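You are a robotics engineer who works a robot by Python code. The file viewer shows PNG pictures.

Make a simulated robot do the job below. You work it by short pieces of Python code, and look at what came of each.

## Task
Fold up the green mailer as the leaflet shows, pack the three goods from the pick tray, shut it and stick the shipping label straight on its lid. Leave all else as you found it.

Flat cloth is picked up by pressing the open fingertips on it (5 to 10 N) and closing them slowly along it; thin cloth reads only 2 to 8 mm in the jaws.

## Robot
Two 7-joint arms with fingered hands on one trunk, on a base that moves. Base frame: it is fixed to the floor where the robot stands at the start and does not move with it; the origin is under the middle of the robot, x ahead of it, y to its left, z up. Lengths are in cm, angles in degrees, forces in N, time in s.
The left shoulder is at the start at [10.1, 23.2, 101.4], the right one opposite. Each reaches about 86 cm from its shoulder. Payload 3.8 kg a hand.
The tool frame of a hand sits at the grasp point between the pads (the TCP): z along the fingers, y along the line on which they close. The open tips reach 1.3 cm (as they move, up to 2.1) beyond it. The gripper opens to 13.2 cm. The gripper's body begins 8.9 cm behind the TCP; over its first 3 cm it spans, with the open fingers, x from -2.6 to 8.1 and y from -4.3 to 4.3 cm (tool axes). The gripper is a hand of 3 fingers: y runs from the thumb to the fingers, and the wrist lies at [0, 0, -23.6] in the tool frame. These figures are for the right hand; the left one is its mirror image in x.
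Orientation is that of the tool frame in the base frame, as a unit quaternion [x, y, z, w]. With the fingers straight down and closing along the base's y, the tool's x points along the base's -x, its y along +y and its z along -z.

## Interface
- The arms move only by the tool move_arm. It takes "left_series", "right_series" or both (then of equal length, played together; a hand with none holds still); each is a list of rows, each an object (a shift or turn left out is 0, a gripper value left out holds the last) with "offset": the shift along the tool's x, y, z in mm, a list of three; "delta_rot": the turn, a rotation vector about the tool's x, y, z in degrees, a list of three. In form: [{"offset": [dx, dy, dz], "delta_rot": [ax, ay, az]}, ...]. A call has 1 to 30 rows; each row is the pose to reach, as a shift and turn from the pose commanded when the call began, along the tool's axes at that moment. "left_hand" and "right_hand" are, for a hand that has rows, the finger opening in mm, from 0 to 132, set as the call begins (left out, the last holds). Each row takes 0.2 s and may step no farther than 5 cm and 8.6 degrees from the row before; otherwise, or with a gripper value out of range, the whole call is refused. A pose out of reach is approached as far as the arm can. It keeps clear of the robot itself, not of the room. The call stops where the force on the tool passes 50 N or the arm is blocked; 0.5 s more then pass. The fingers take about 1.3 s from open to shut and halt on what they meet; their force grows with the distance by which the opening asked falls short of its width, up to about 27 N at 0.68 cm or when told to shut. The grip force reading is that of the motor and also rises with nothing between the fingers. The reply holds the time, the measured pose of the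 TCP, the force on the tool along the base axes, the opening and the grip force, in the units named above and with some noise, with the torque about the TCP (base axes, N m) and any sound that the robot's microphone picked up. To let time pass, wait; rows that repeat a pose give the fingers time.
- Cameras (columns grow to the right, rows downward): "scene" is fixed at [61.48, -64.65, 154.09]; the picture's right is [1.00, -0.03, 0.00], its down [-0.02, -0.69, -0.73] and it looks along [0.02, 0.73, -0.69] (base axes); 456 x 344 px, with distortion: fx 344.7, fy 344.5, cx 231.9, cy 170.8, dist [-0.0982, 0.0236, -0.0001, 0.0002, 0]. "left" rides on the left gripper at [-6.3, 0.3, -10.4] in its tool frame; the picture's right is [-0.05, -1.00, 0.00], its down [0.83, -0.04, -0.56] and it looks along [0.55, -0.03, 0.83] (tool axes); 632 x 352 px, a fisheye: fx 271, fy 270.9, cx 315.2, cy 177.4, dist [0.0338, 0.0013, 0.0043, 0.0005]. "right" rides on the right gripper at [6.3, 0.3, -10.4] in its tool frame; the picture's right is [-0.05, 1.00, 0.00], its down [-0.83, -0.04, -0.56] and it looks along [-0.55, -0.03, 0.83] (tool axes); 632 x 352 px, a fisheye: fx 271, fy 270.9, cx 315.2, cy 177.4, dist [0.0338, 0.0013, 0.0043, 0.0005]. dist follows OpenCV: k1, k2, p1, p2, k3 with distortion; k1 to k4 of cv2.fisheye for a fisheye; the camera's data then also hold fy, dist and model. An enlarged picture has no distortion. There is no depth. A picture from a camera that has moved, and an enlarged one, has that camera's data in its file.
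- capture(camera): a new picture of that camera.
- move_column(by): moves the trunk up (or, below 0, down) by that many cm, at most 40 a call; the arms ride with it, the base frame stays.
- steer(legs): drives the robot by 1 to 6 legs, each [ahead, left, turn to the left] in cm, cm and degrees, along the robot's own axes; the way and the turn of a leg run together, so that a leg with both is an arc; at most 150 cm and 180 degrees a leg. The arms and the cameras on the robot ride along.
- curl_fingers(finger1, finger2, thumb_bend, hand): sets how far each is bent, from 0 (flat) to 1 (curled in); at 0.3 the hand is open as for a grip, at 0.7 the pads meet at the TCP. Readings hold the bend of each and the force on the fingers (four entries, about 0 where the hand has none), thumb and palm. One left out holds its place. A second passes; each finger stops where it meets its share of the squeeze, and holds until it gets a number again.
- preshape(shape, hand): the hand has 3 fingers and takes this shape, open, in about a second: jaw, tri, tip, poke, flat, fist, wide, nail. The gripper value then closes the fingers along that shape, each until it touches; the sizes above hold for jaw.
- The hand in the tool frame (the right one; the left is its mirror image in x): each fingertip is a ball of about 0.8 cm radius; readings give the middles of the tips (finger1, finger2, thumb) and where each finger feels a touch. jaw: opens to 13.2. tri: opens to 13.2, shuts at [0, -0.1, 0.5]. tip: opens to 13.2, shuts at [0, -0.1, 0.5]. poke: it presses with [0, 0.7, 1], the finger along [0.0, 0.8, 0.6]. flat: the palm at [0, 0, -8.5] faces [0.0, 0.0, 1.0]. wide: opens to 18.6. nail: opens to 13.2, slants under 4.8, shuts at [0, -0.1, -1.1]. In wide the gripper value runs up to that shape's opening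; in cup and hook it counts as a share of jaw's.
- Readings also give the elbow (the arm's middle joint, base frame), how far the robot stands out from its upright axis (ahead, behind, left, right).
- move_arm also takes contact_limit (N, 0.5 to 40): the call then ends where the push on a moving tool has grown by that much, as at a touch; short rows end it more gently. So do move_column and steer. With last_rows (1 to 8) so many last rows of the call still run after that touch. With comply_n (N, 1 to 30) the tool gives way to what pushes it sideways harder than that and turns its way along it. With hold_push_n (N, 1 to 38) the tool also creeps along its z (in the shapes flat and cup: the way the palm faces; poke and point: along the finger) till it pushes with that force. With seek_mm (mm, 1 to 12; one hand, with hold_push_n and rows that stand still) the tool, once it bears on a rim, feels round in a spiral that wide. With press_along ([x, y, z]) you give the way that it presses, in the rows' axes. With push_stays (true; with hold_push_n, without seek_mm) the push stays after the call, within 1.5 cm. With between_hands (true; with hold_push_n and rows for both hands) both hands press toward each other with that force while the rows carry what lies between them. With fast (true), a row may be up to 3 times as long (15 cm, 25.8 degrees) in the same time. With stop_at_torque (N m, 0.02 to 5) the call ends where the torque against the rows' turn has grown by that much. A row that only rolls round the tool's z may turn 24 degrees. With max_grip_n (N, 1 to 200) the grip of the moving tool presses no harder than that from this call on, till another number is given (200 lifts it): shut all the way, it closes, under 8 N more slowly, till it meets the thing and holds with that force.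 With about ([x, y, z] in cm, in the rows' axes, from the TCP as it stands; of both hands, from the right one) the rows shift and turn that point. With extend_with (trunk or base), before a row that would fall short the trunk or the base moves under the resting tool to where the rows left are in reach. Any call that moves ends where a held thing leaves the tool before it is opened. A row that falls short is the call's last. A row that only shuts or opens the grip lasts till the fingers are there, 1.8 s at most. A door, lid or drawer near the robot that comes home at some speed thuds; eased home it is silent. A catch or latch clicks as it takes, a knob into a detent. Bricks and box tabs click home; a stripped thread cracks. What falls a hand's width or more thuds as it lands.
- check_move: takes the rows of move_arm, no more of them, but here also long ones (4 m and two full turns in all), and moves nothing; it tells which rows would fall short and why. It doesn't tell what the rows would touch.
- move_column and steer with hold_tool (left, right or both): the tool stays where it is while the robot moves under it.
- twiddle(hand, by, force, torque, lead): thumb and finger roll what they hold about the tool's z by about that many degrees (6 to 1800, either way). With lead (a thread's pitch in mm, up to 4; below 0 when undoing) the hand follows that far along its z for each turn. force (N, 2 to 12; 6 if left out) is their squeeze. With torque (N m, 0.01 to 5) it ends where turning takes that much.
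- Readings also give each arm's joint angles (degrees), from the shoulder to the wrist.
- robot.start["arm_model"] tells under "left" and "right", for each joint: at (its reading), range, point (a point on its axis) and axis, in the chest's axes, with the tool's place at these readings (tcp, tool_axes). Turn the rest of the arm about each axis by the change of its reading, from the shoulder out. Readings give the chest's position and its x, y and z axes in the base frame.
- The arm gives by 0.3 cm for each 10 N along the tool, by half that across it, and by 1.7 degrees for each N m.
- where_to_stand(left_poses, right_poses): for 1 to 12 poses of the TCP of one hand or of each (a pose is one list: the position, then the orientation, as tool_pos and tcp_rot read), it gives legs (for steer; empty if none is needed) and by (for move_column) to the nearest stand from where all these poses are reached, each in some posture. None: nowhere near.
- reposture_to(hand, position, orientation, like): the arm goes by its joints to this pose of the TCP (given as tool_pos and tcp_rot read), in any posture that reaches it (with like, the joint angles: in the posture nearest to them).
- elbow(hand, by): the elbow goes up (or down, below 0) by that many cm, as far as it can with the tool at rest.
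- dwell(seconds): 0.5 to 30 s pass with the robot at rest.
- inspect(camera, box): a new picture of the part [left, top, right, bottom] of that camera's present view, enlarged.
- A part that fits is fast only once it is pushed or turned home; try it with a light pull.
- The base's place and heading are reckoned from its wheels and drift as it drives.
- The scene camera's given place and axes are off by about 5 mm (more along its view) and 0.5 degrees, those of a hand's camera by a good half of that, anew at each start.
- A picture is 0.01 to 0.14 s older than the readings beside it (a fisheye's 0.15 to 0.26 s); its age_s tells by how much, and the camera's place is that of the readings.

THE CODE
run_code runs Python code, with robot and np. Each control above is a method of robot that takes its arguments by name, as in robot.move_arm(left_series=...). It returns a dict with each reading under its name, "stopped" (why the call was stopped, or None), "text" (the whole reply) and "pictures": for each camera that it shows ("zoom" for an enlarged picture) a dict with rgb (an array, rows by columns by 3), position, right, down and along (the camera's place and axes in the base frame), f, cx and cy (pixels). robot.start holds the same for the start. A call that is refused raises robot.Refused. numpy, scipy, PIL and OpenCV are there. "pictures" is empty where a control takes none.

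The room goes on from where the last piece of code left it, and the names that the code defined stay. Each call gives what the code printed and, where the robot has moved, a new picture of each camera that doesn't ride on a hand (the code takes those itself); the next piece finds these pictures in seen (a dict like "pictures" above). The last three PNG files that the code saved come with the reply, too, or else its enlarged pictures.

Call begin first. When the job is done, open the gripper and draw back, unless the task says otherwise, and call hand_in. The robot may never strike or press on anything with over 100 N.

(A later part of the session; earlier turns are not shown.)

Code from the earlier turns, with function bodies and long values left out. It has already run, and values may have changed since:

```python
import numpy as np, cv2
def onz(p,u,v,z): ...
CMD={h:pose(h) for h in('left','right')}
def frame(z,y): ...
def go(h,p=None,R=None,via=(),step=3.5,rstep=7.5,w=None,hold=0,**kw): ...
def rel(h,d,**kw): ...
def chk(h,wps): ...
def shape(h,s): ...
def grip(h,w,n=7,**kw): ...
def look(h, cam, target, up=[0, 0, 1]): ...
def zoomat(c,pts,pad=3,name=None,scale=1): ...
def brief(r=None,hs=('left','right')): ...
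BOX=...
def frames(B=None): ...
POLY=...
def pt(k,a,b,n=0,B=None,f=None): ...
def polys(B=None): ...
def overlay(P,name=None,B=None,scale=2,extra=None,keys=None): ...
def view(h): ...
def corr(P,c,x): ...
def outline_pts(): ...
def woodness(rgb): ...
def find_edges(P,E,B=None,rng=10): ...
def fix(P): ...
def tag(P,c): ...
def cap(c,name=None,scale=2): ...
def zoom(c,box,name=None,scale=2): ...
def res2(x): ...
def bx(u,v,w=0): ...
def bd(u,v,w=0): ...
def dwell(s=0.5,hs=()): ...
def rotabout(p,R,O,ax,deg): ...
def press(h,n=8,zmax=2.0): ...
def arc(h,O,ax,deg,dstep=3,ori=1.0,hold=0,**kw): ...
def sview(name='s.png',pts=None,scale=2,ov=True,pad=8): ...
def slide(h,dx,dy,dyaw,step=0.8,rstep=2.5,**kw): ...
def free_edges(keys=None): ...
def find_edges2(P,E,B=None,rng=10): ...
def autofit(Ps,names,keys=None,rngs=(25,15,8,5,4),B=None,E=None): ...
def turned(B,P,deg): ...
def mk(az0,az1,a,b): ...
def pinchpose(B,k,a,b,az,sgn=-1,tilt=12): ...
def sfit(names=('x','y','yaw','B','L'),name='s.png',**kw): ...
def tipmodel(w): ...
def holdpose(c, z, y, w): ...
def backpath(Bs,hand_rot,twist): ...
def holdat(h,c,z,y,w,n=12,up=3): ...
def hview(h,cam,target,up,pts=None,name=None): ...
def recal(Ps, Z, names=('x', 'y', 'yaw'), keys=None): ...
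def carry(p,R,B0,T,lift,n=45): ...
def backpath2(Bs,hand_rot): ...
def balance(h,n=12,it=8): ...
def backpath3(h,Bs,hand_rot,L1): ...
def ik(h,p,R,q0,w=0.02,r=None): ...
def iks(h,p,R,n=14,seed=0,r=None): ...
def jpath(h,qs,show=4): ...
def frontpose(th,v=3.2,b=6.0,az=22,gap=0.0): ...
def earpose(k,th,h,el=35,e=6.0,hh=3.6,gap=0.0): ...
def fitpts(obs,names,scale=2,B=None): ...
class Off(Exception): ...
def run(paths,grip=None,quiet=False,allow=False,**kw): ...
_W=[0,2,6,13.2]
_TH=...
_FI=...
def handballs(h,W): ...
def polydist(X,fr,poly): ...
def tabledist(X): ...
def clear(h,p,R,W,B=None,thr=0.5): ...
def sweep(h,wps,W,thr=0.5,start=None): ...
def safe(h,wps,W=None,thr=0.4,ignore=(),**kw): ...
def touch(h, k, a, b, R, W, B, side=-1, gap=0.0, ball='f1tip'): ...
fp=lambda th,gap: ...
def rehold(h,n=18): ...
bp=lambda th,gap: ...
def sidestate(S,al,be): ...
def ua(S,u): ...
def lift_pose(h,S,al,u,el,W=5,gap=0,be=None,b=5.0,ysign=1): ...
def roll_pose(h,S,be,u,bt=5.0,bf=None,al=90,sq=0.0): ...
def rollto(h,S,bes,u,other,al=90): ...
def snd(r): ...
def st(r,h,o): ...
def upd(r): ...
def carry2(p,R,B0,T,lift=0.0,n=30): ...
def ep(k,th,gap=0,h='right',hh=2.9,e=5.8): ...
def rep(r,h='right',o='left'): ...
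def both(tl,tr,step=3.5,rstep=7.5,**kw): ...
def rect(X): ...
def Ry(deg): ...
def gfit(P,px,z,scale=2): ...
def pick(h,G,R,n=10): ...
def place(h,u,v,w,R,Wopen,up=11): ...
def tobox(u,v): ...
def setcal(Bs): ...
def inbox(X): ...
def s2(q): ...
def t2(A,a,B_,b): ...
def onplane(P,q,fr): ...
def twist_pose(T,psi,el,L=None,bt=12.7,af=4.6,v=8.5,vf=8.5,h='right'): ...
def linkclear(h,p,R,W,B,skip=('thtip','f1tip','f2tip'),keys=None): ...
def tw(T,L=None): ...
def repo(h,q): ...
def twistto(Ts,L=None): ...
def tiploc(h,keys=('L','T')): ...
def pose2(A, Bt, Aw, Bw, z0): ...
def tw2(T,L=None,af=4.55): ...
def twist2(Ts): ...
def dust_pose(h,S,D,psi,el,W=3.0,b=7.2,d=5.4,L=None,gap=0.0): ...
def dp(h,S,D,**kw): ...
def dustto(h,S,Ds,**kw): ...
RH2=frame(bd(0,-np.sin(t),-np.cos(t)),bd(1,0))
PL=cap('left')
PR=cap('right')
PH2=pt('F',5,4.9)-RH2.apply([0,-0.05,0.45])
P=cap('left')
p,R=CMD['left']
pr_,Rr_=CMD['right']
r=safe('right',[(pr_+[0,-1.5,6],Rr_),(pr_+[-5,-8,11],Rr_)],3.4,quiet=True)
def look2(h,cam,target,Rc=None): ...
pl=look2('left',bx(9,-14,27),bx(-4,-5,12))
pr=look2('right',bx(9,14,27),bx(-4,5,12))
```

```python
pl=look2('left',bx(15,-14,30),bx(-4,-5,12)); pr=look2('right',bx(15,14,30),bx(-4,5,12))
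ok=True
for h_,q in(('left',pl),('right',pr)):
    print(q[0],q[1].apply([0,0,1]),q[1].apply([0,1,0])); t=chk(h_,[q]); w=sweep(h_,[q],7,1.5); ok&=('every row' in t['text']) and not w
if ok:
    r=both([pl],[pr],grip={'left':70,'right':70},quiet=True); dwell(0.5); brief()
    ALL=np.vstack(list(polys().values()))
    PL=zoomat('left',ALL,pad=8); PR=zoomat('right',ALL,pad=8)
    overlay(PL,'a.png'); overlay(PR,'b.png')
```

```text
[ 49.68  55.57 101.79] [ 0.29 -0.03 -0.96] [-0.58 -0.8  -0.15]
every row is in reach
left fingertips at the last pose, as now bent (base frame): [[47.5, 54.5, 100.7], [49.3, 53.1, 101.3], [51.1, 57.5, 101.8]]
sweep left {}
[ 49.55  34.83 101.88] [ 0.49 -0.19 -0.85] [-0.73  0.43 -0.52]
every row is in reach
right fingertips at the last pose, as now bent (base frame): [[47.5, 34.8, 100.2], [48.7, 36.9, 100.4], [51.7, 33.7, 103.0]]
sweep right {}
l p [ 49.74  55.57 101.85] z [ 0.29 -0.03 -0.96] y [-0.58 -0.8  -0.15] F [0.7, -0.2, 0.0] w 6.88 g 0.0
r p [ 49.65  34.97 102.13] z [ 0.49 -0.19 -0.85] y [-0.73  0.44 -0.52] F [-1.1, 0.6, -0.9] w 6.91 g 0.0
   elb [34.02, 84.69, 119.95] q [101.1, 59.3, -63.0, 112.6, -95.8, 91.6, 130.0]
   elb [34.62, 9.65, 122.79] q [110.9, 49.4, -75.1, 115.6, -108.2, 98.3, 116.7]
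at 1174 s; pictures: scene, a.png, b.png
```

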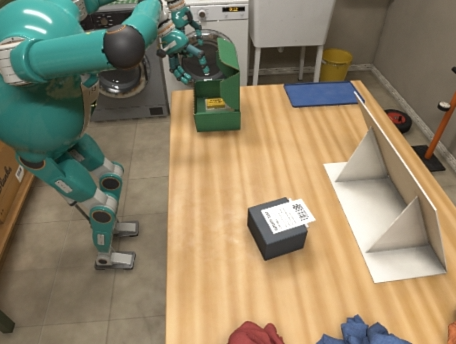

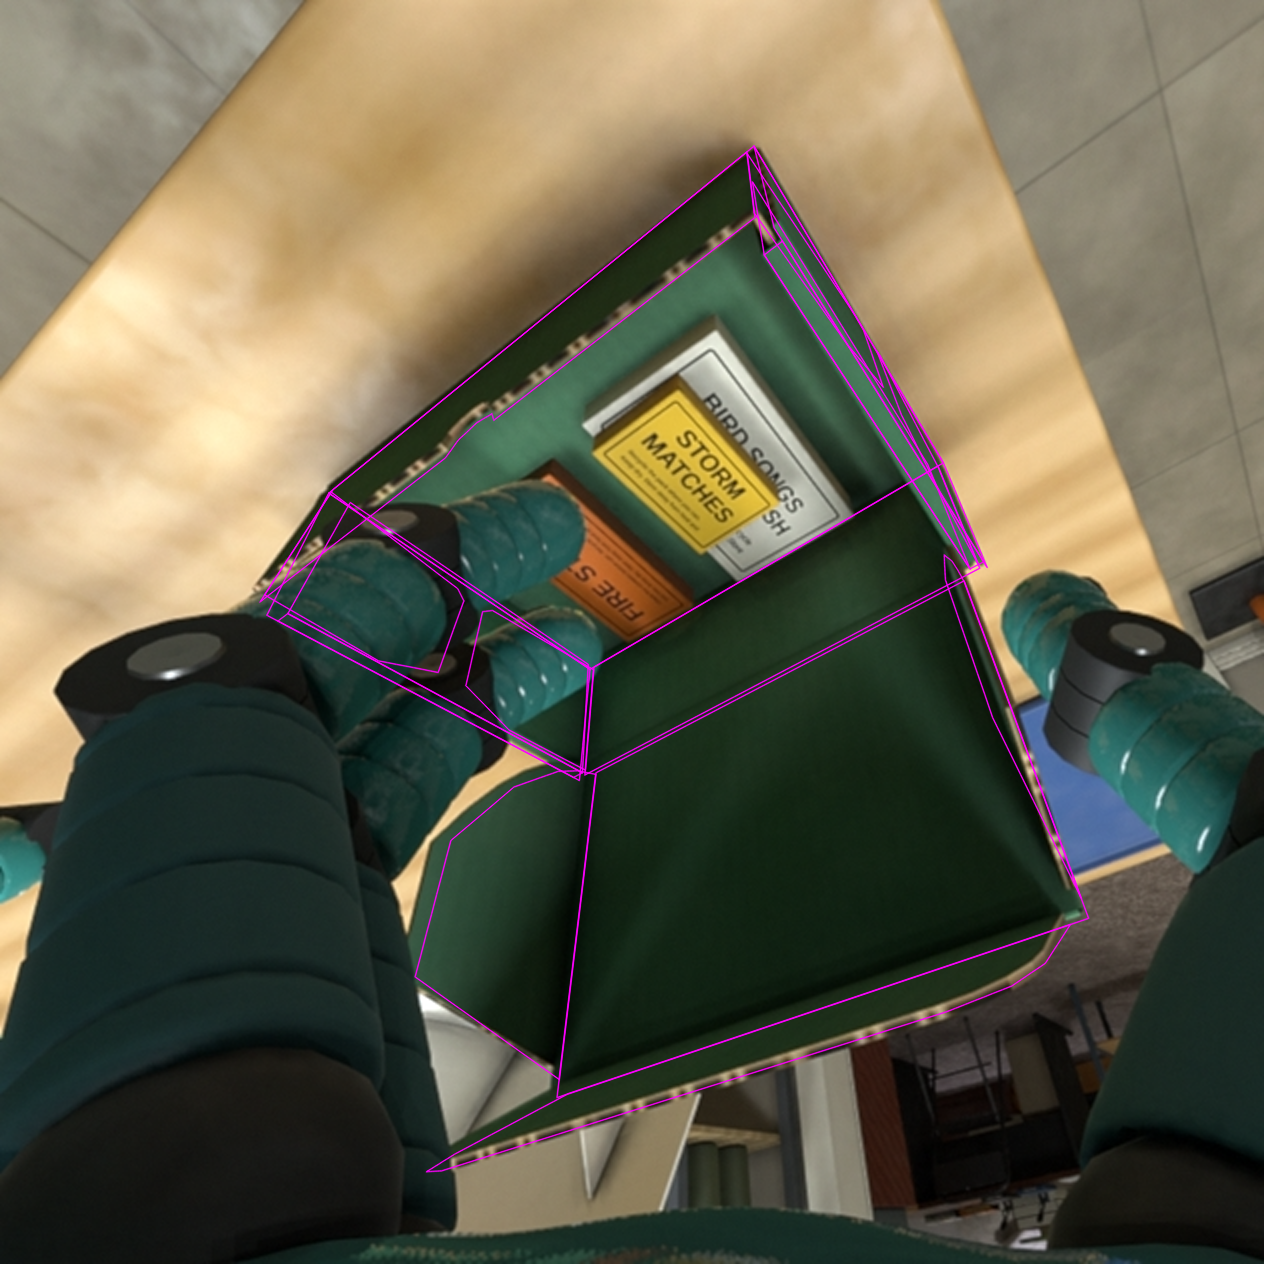

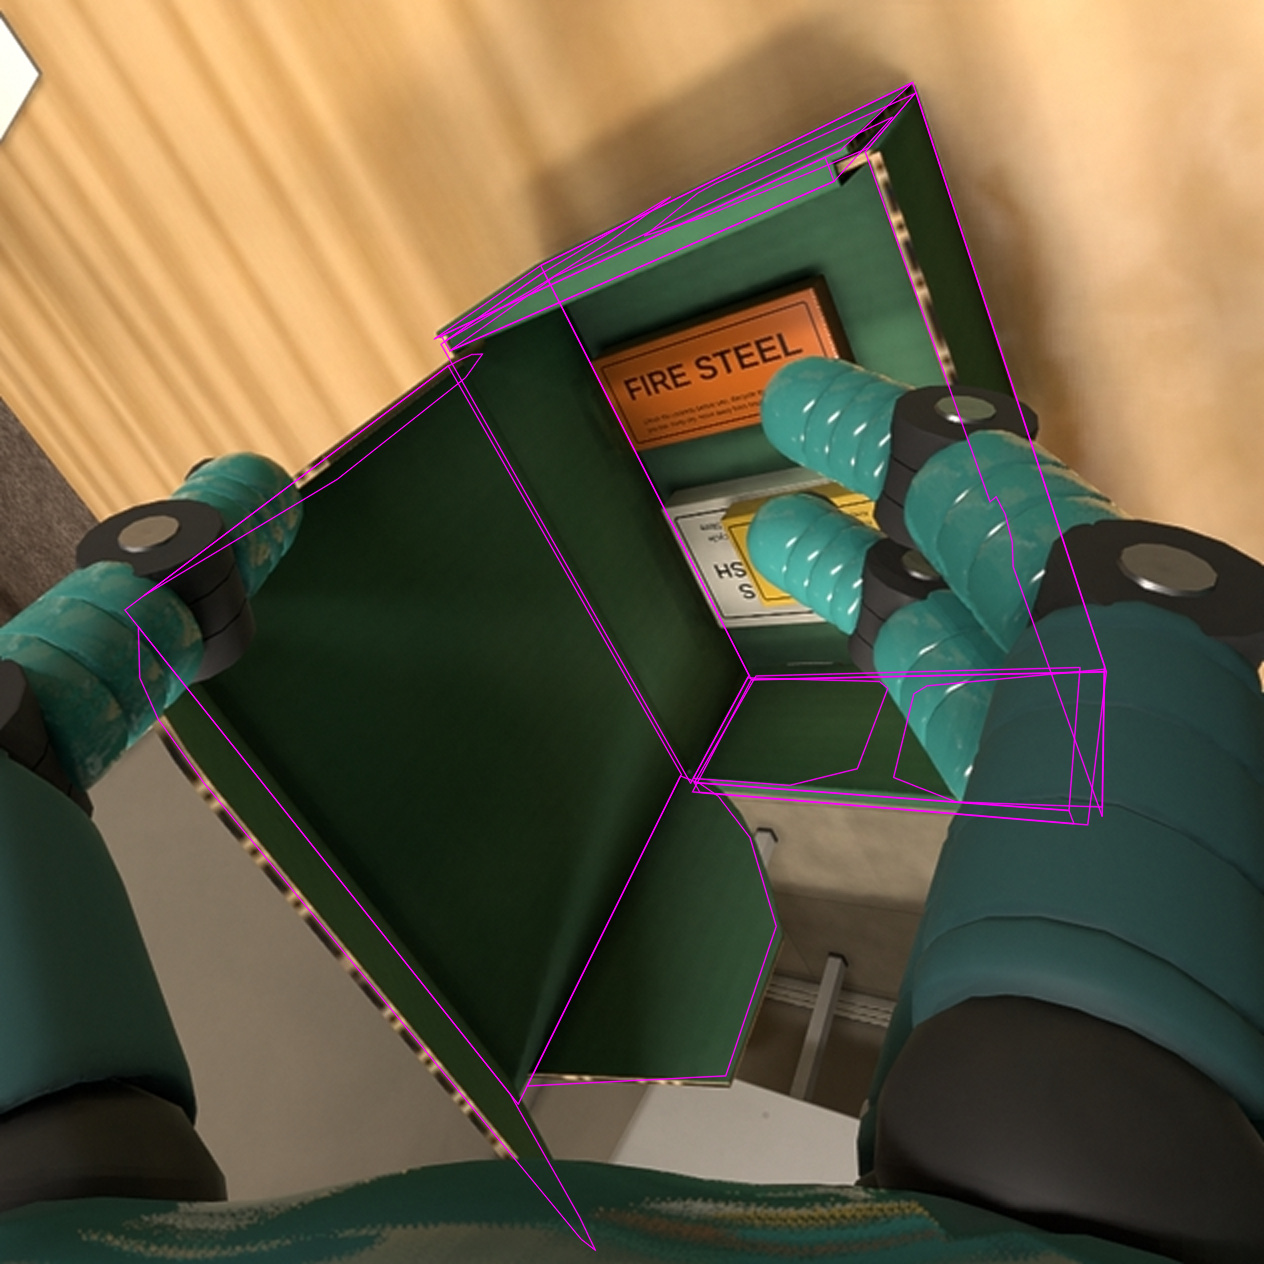

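```python
for n,a,b in [('DR 6.5',(1008,708),(783,927)),('DR 11.9',(1068,888),(731,1085)),('DL 6.5',(430,850),(330,460)),('lid R top',(1080,915),(520,1090)),('front R',(757,216),(1102,812)),('front L',(256,588),(879,153))]:
    X,e=t2(PL,a,PR,b); print(n,inbox(X),e)
f=frames(); print(inbox(pt('DR',6.5,6.5)),inbox(pt('DR',11.9,6.5)),inbox(pt('DL',-6.5,6.5)))
print('inner wall top edges',inbox(onz(PL,*s2((765,255)),87.85)),inbox(onz(PL,*s2((915,500)),87.85)),inbox(onz(PR,*s2((838,185)),87.85)),inbox(onz(PR,*s2((560,306)),87.85)))
Z1=zoomat('left',np.array([pt('DR',a,b) for a,b in POLY['DR']]+[bx(0,-11,7.7)]),pad=3,name='a.png',scale=2)
Z2=zoomat('right',np.array([pt('DL',a,b) for a,b in POLY['DL']]+[bx(0,11,7.7)]),pad=3,name='b.png',scale=2)
```

```text
DR 6.5 [ -1.71 -10.83  16.02] [2.2, 2.2]
DR 11.9 [ -1.03 -10.87  21.67] [2.13, 2.13]
DL 6.5 [-1.26 10.94 16.48] [2.02, 2.02]
lid R top [ -7.24 -10.3   22.33] [0.09, 0.09]
front R [  8.2  -11.35   7.34] [0.03, 0.03]
front L [ 8.52 11.09  7.26] [0.07, 0.07]
[ -1.09 -11.07  13.89] [ -0.86 -11.07  19.29] [-1.09 11.07 13.89]
inner wall top edges [  7.37 -11.01   7.75] [ -2.76 -10.69   7.75] [ 7.47 10.85  7.75] [-1.88 10.86  7.75]
at 1174 s; pictures: a.png, b.png
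```

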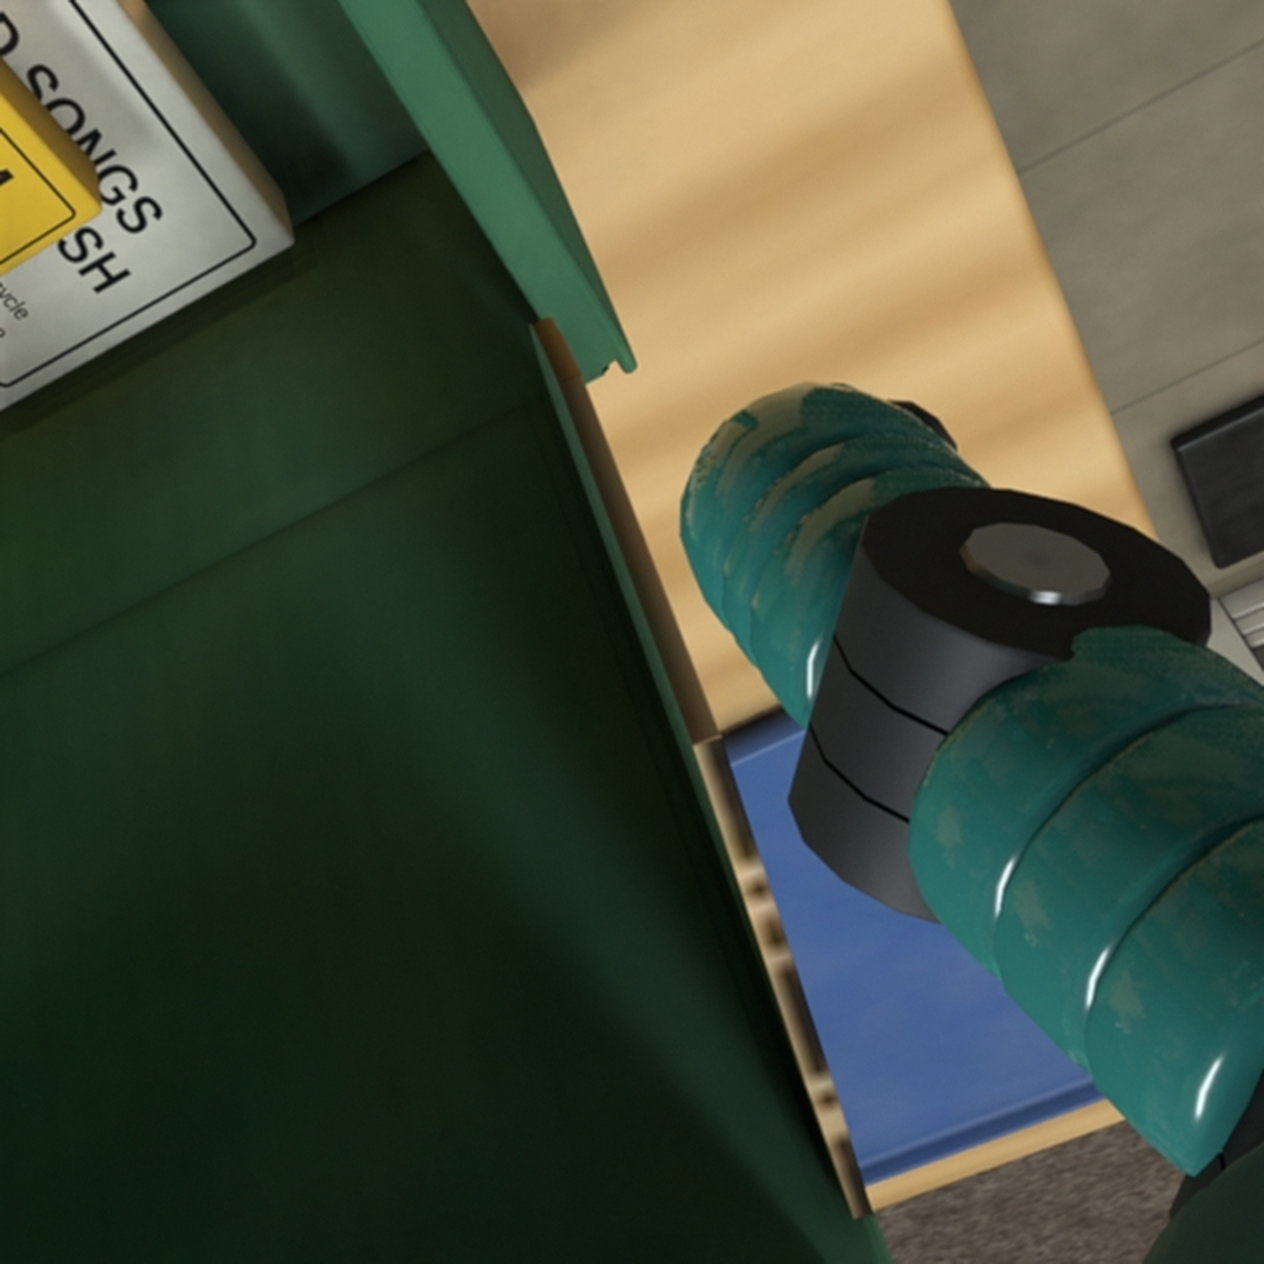

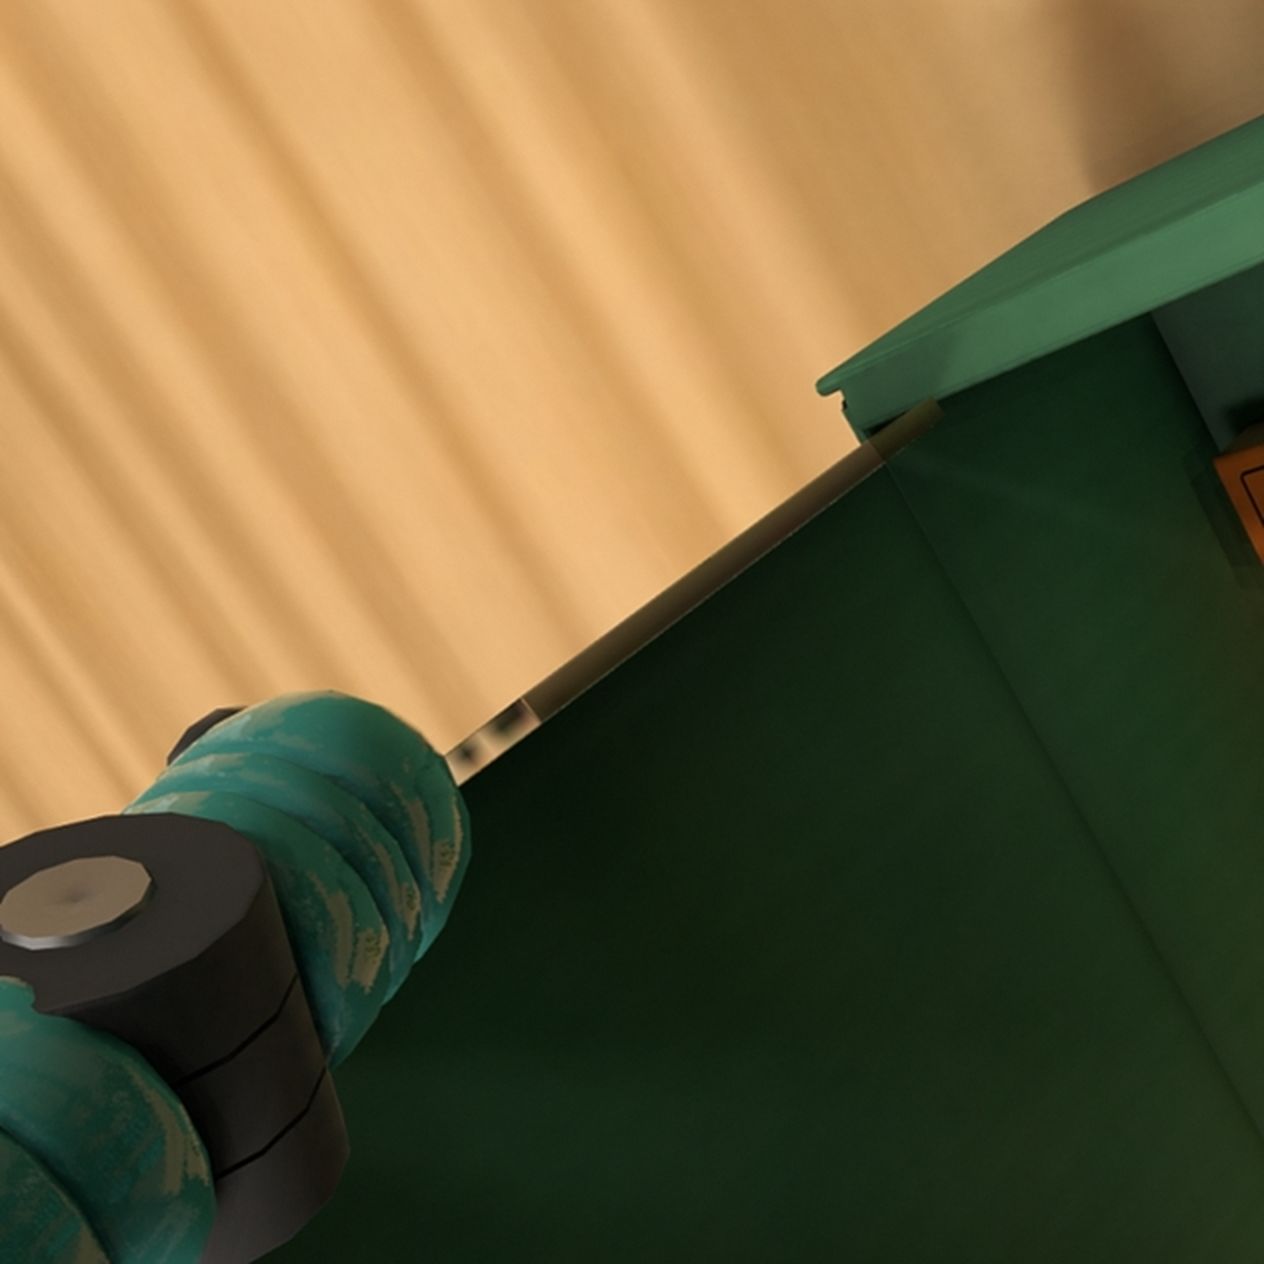

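```python
for n,A,a,B_,b in [('DR 6.5',Z1,(541,322),PR,(783,927)),('DR 11.9',Z1,(707,740),PR,(731,1085)),('DL 6.5',Z2,(937,406),PL,(430,850)),('DL 11.9',Z2,(533,711),PL,(405,975))]:
    X,e=t2(A,a,B_,b); print(n,inbox(X),e)
print('R inner edge',[inbox(onz(Z1,*s2(q),87.85)) for q in [(340,0),(440,165),(525,305)]],'outer',inbox(onz(Z1,*s2((636,368)),87.85)))
print('L inner edge',[inbox(onz(Z2,*s2(q),87.85)) for q in [(1262,262),(1100,335),(880,428)]],'outer',inbox(onz(Z2,*s2((818,385)),87.85)))
```

```text
DR 6.5 [ -0.89 -11.56  13.35] [0.32, 0.32]
DR 11.9 [ -0.89 -11.61  19.24] [0.03, 0.03]
DL 6.5 [-0.41 11.69 13.93] [0.43, 0.43]
DL 11.9 [-0.82 11.54 19.17] [0.07, 0.07]
R inner edge [array([  1.03, -10.89,   7.75]), array([ -2.07, -10.79,   7.75]), array([ -5.17, -10.69,   7.75])] outer [ -7.48 -11.59   7.75]
L inner edge [array([ 0.17, 10.82,  7.75]), array([-2.51, 10.79,  7.75]), array([-6.75, 10.82,  7.75])] outer [-7.41 11.72  7.75]
at 1174 s; pictures: none, as the robot has not moved
```

```python
BOX.update(DL=80,DR=80,L=2,F=85,T=62)
fitpts([(PL,[('F',11.3,7.55,757,216),('F',-11.3,7.55,256,588),('L',-10.5,14.92,1080,915),('base',7.78,-11.6,755,148)]),(PR,[('F',-11.3,7.55,879,153),('base',7.78,11.6,913,83),('L',-10.5,14.92,520,1090)])],['x','y','yaw','F','L'])
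def dd2(D,L=None,**kw): return dp('left','R',D,L=L,b=7.8,d=5.4,**kw)[:2],dp('right','L',D,L=L,b=7.8,d=5.4,**kw)[:2]
a,b=dd2(76,gap=0.5)
wl=[(a[0]+bd(4,-7,3),a[1]),a]; wr=[(b[0]+bd(4,7,3),b[1]),b]
t1=chk('left',wl+[dd2(126)[0]]); t2_=chk('right',wr+[dd2(126)[1]]); w1=sweep('left',wl,3,0.3); w2=sweep('right',wr,3,0.3)
if 'every row' in t1['text'] and 'every row' in t2_['text'] and not w1 and not w2:
    both(wl[:1],wr[:1],grip={'left':30,'right':30},quiet=True); both(wl[1:],wr[1:],step=1.5,quiet=True)
    for D in (86,96,106,114,121,127):
        a,b=dd2(D); r=both([a,a],[b,b],step=0.5,rstep=3,quiet=True,allow=True); print(D,r['left_finger forces'][4],r['right_finger forces'][4],r['left_force'],r['right_force'])
    BOX.update(DL=127,DR=127); dwell(1.0)
    P=cap('left'); overlay(P,'a.png'); P=cap('right'); overlay(P,'b.png'); Z=sview('c.png')
```

```text
{'x': 56.51, 'y': 45.18, 'yaw': -181.61, 'F': 85.14, 'L': 4.29} res [0.02 0.39 0.11 0.17 0.11 0.12 0.51]
every row is in reach
left fingertips at the last pose, as now bent (base frame): [[53.0, 50.6, 94.2], [53.5, 49.5, 96.3], [60.8, 54.2, 95.3]]
every row is in reach
right fingertips at the last pose, as now bent (base frame): [[52.8, 40.1, 94.2], [53.4, 41.1, 96.3], [60.5, 35.9, 95.3]]
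sweep left {}
sweep right {}
86 0.6 0.4 [0.2, -0.1, -0.5] [0.2, -1.0, -0.5]
96 0.9 0.9 [0.3, 2.1, 0.1] [-0.5, -1.0, -0.1]
106 1.3 1.4 [-0.8, 1.2, 0.7] [0.2, -0.6, -0.2]
114 1.7 1.2 [-0.5, 2.1, 0.6] [0.5, -0.3, 0.3]
121 1.4 1.7 [-0.3, 0.9, -0.8] [-1.9, -1.5, 0.9]
127 1.5 1.6 [-0.4, 2.7, -0.6] [0.7, -1.5, 0.1]
at 1185 s; pictures: scene, a.png, b.png, c.png
```

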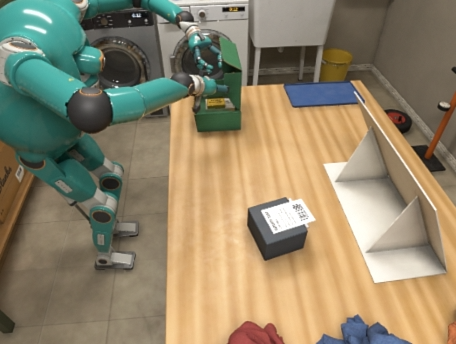

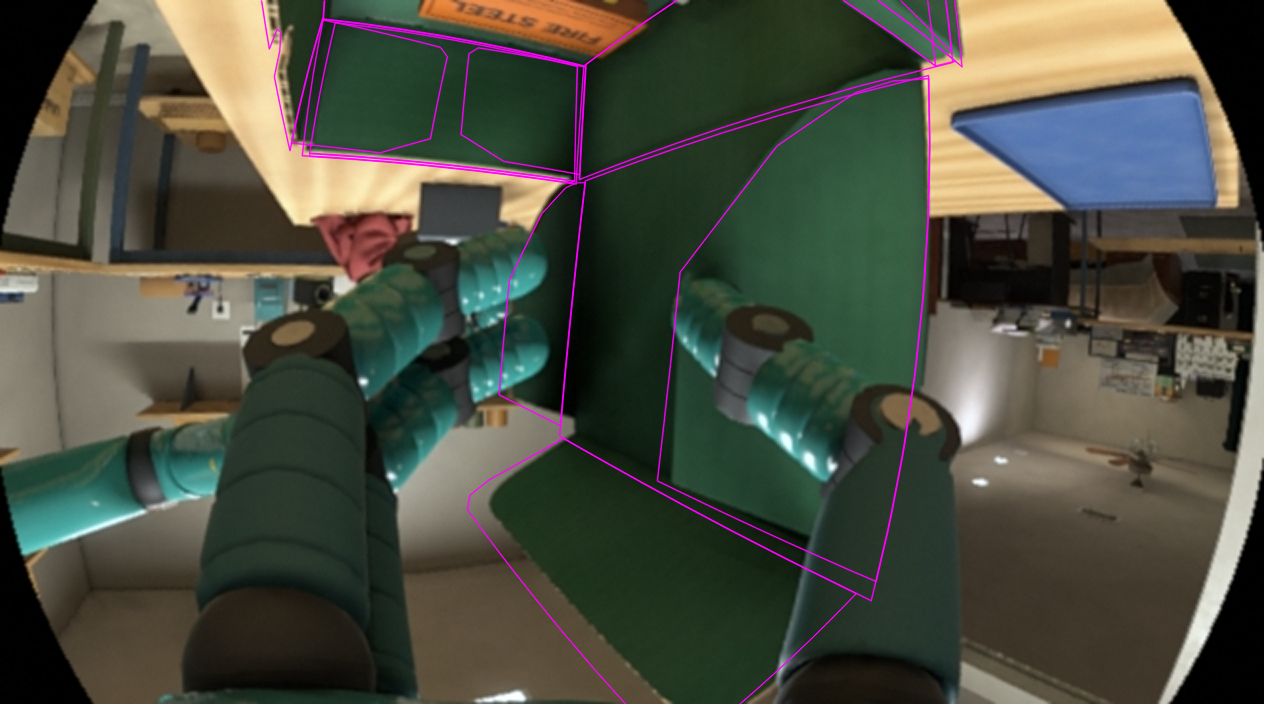

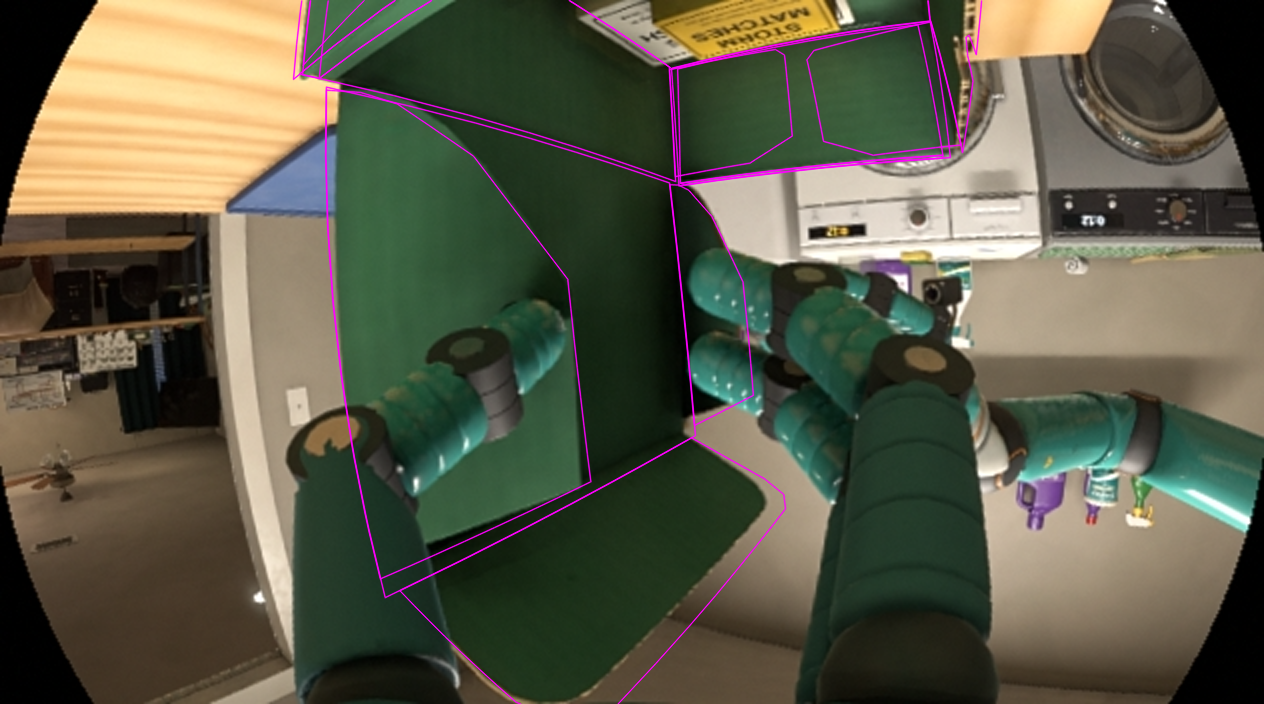

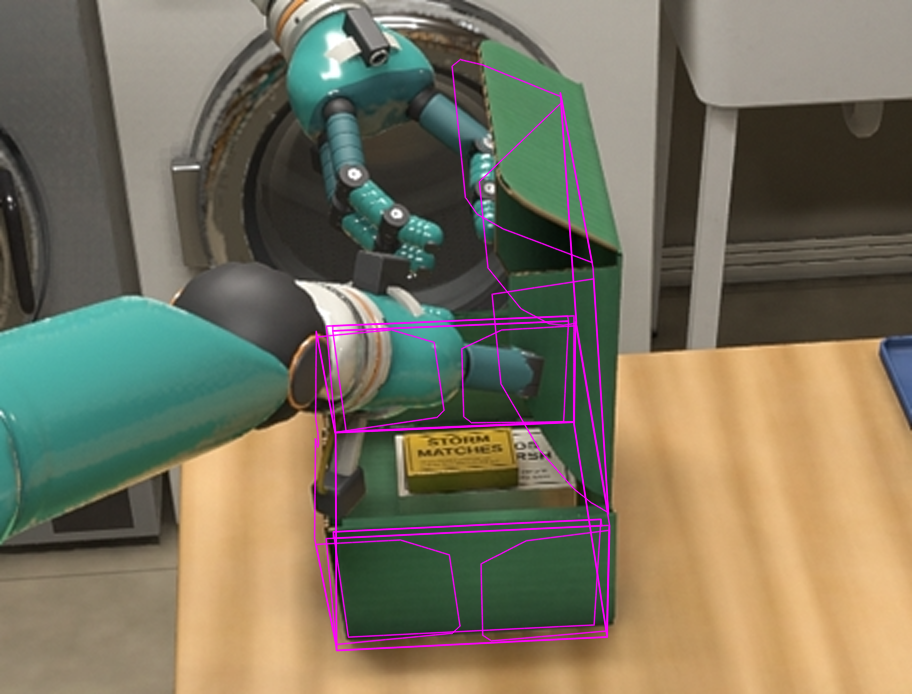

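```python
for D in (112,98,86,74):
    a,b=dd2(D); r=both([a],[b],step=0.7,rstep=3,quiet=True,allow=True)
BOX.update(DL=87,DR=87)
both(wl[:1],wr[:1],step=2,quiet=True)
pl2=(pl[0]+[-0.5,1,0],pl[1]); pr2=(pr[0]+[-0.5,-1,0],pr[1])
both([pl2],[pr2],grip={'left':110,'right':110},quiet=True); dwell(1.0)
PL=zoomat('left',ALL,pad=8); PR=zoomat('right',ALL,pad=8)
Z1=zoomat('left',np.array([pt('DR',a,b) for a,b in POLY['DR']]+[bx(0,-11,7.7)]),pad=3); overlay(Z1,'a.png')
Z2=zoomat('right',np.array([pt('DL',a,b) for a,b in POLY['DL']]+[bx(0,11,7.7)]),pad=3); overlay(Z2,'b.png'); overlay(PL,'c.png')
```

```text
at 1193 s; pictures: scene, a.png, b.png, c.png
```

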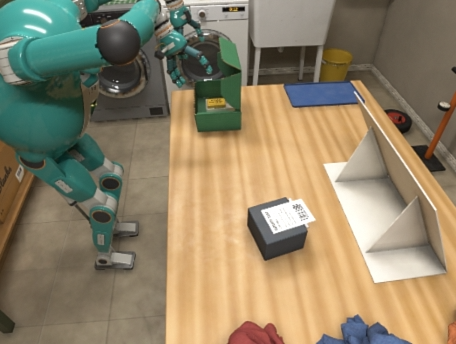

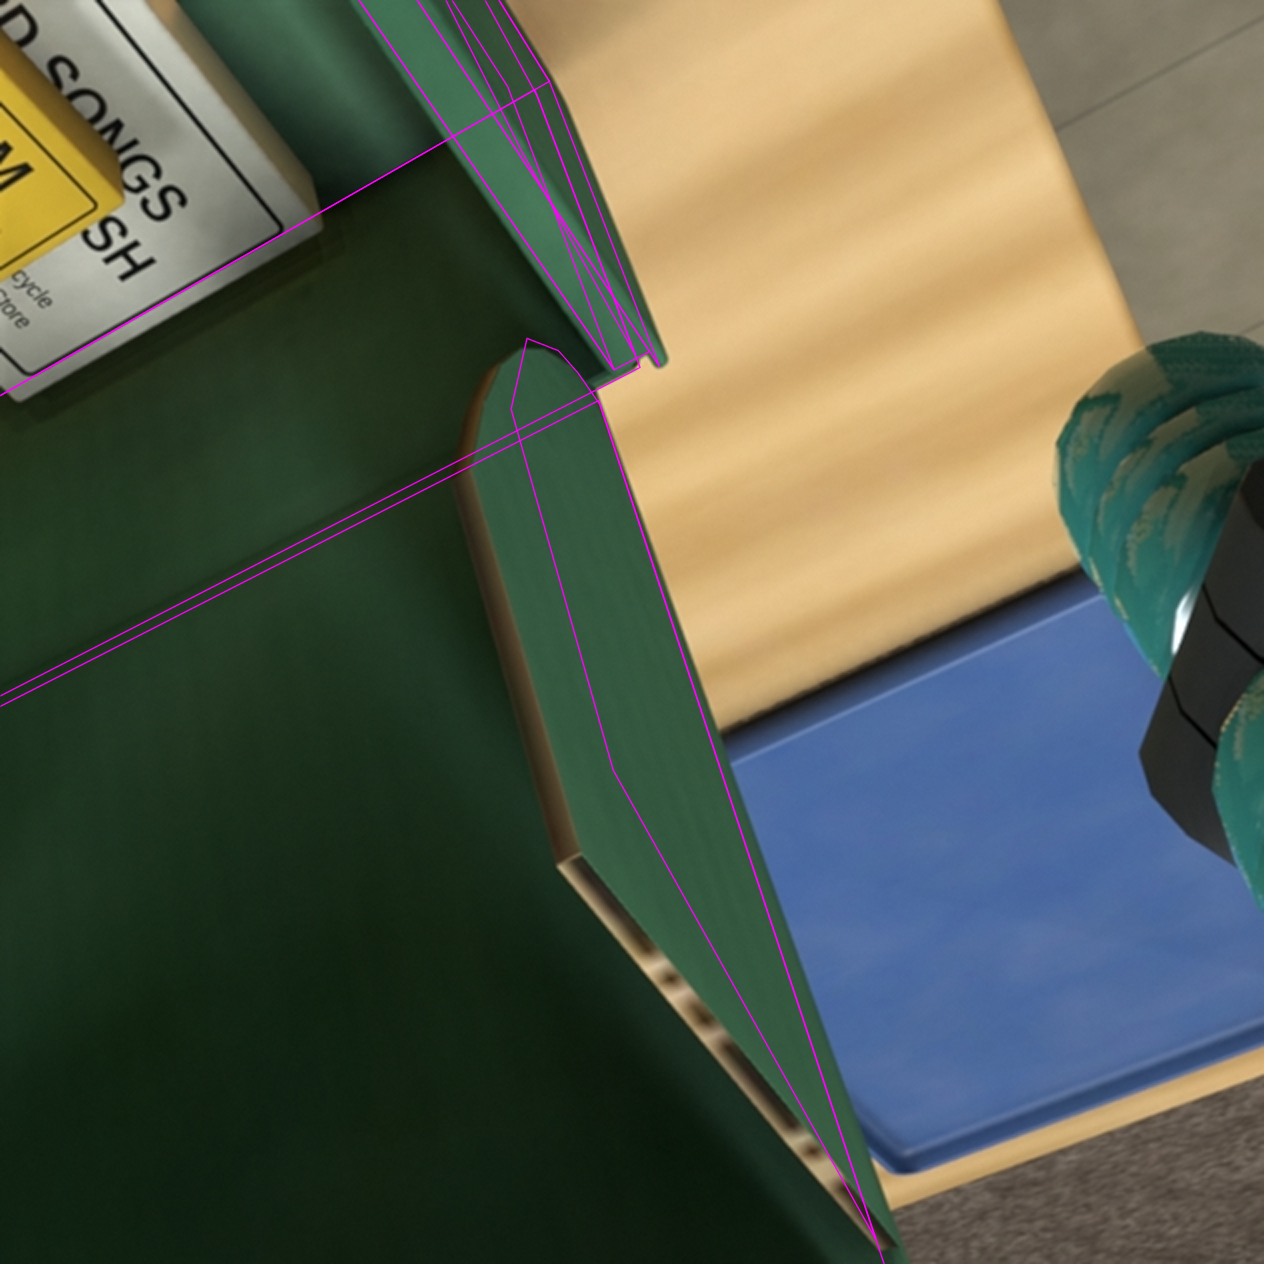

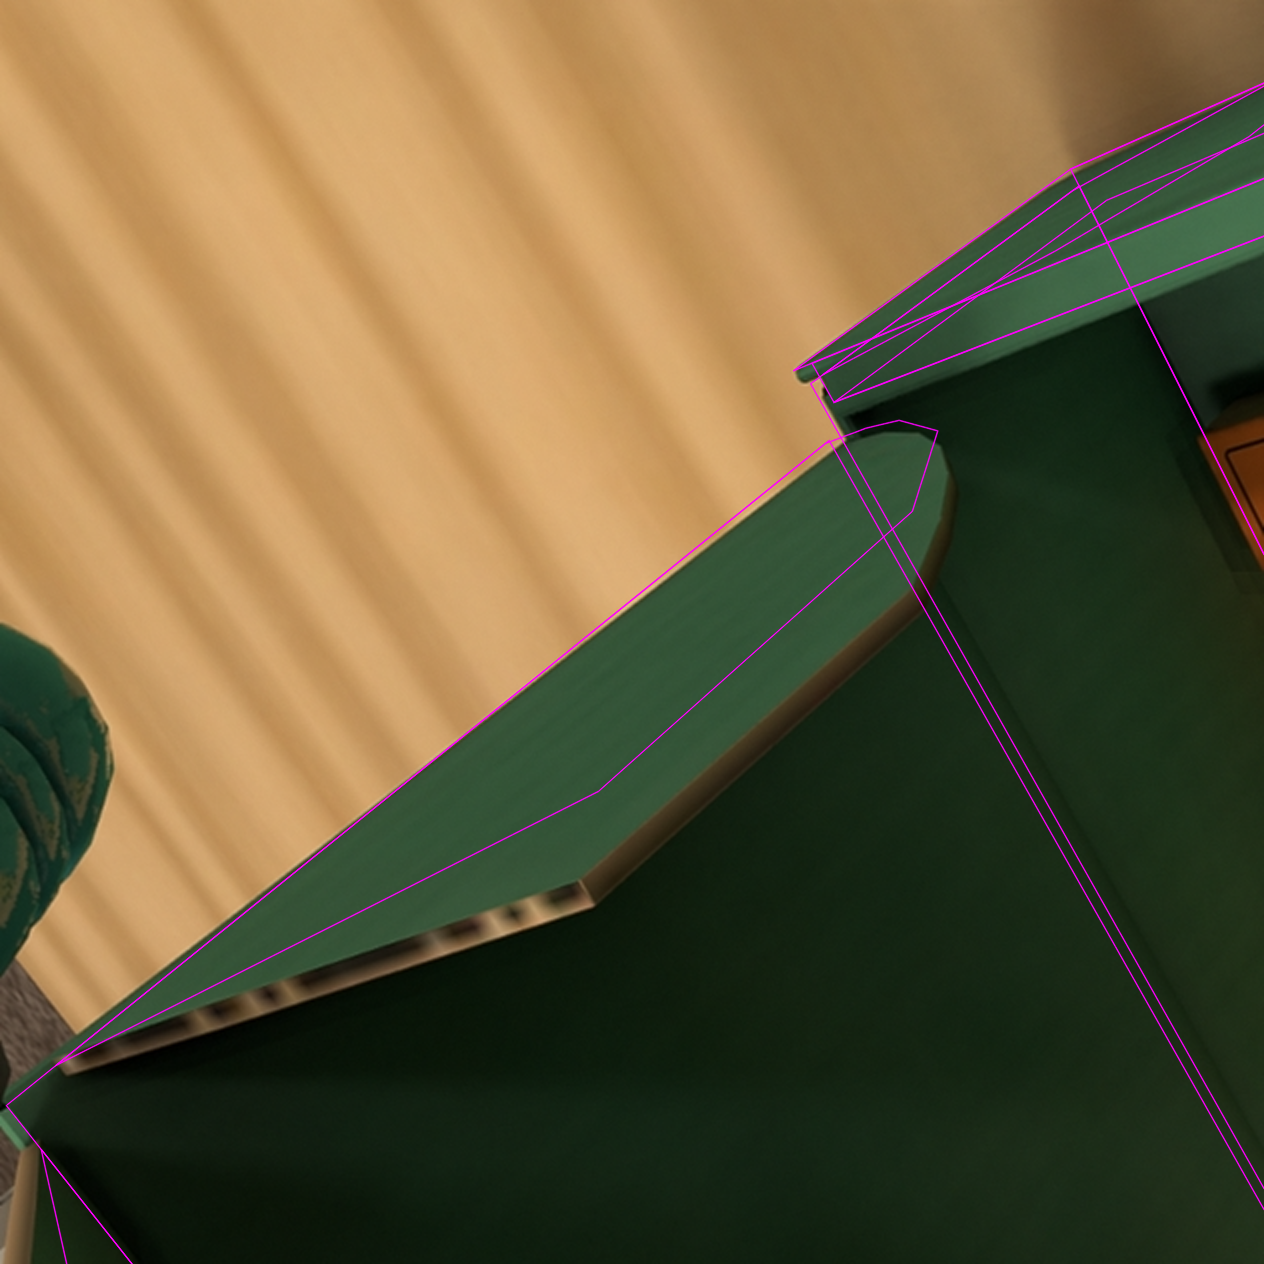

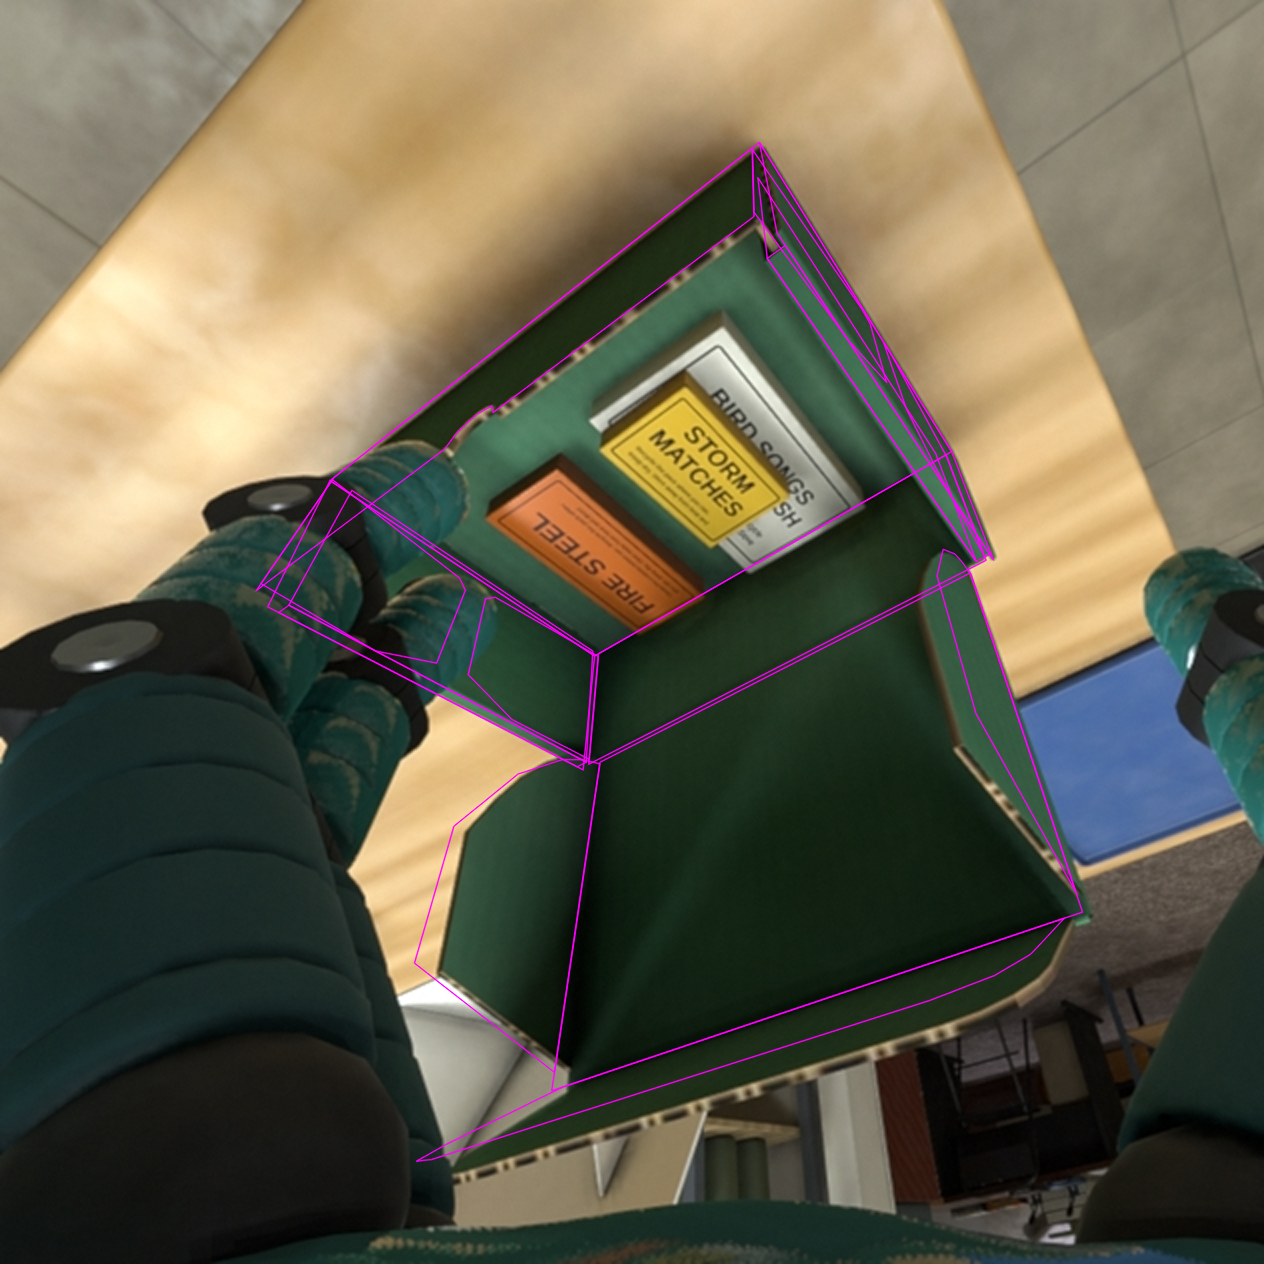

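```python
BOX.update(DL=94,DR=94,L=0.3,F=86)
print(_W); print(_FI); print(_TH)
def Rend(el): e=np.radians(el); return frame(bd(0,np.cos(e),-np.sin(e)),bd(1,0))
RW=Rend(40)
wl=[(bx(6,-20,19),frame(bd(-0.2,0.5,-0.85),bd(1,0))),(bx(0,-19,13),RW)]
r=safe('left',wl,11,quiet=True)
r=shape('left','wide'); print(r['left_width'],r['left_fingertips'])
r=grip('left',175,n=4,quiet=True); print(r['left_width'],r['left_fingertips'])
r=grip('left',158,n=4,quiet=True); print(r['left_width'],r['left_fingertips']); brief()
P=cap('left'); overlay(P,'a.png')
```

```text
[0, 2, 6, 13.2]
[[[ 0.8   0.5 ]
  [ 2.5  -0.8 ]
  [ 4.1  -4.1 ]]

 [[ 1.8   0.5 ]
  [ 3.35 -0.8 ]
  [ 4.6  -4.2 ]]

 [[ 3.8   0.45]
  [ 5.1  -1.1 ]
  [ 5.7  -4.7 ]]

 [[ 7.4   0.5 ]
  [ 7.2  -1.55]
  [ 6.05 -4.9 ]]]
[[[-0.85  0.4 ]
  [-2.4  -1.4 ]
  [-4.5  -4.2 ]]

 [[-1.9   0.4 ]
  [-3.2  -1.45]
  [-5.1  -4.35]]

 [[-3.9   0.4 ]
  [-4.6  -1.6 ]
  [-6.   -4.85]]

 [[-7.5   0.4 ]
  [-7.45 -1.7 ]
  [-6.1  -5.  ]]]
sweep left {}
18.39 [[-1.17, 10.09, -1.19], [1.15, 10.11, -1.17], [0.04, -10.09, -1.38]]
17.52 [[-1.24, 9.59, -0.77], [1.2, 9.48, -0.79], [-0.01, -9.56, -1.12]]
15.47 [[-1.23, 8.74, -0.27], [1.2, 8.66, -0.18], [-0.02, -8.83, -0.46]]
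l p [57.09 64.23 93.14] z [-0.02 -0.77 -0.64] y [-1.    0.03  0.  ] F [-0.5, 0.5, 0.1] w 15.47 g 0.0
r p [ 49.19  33.84 102.02] z [ 0.48 -0.2  -0.85] y [-0.74  0.44 -0.52] F [0.4, 0.7, 0.3] w 10.9 g 0.0
   elb [29.03, 90.85, 109.27] q [71.5, 64.1, -50.1, 71.8, -52.1, 73.4, 13.0]
   elb [33.98, 9.02, 124.17] q [113.5, 51.8, -78.4, 117.5, -106.3, 95.7, 117.6]
at 1201 s; pictures: scene, a.png
```

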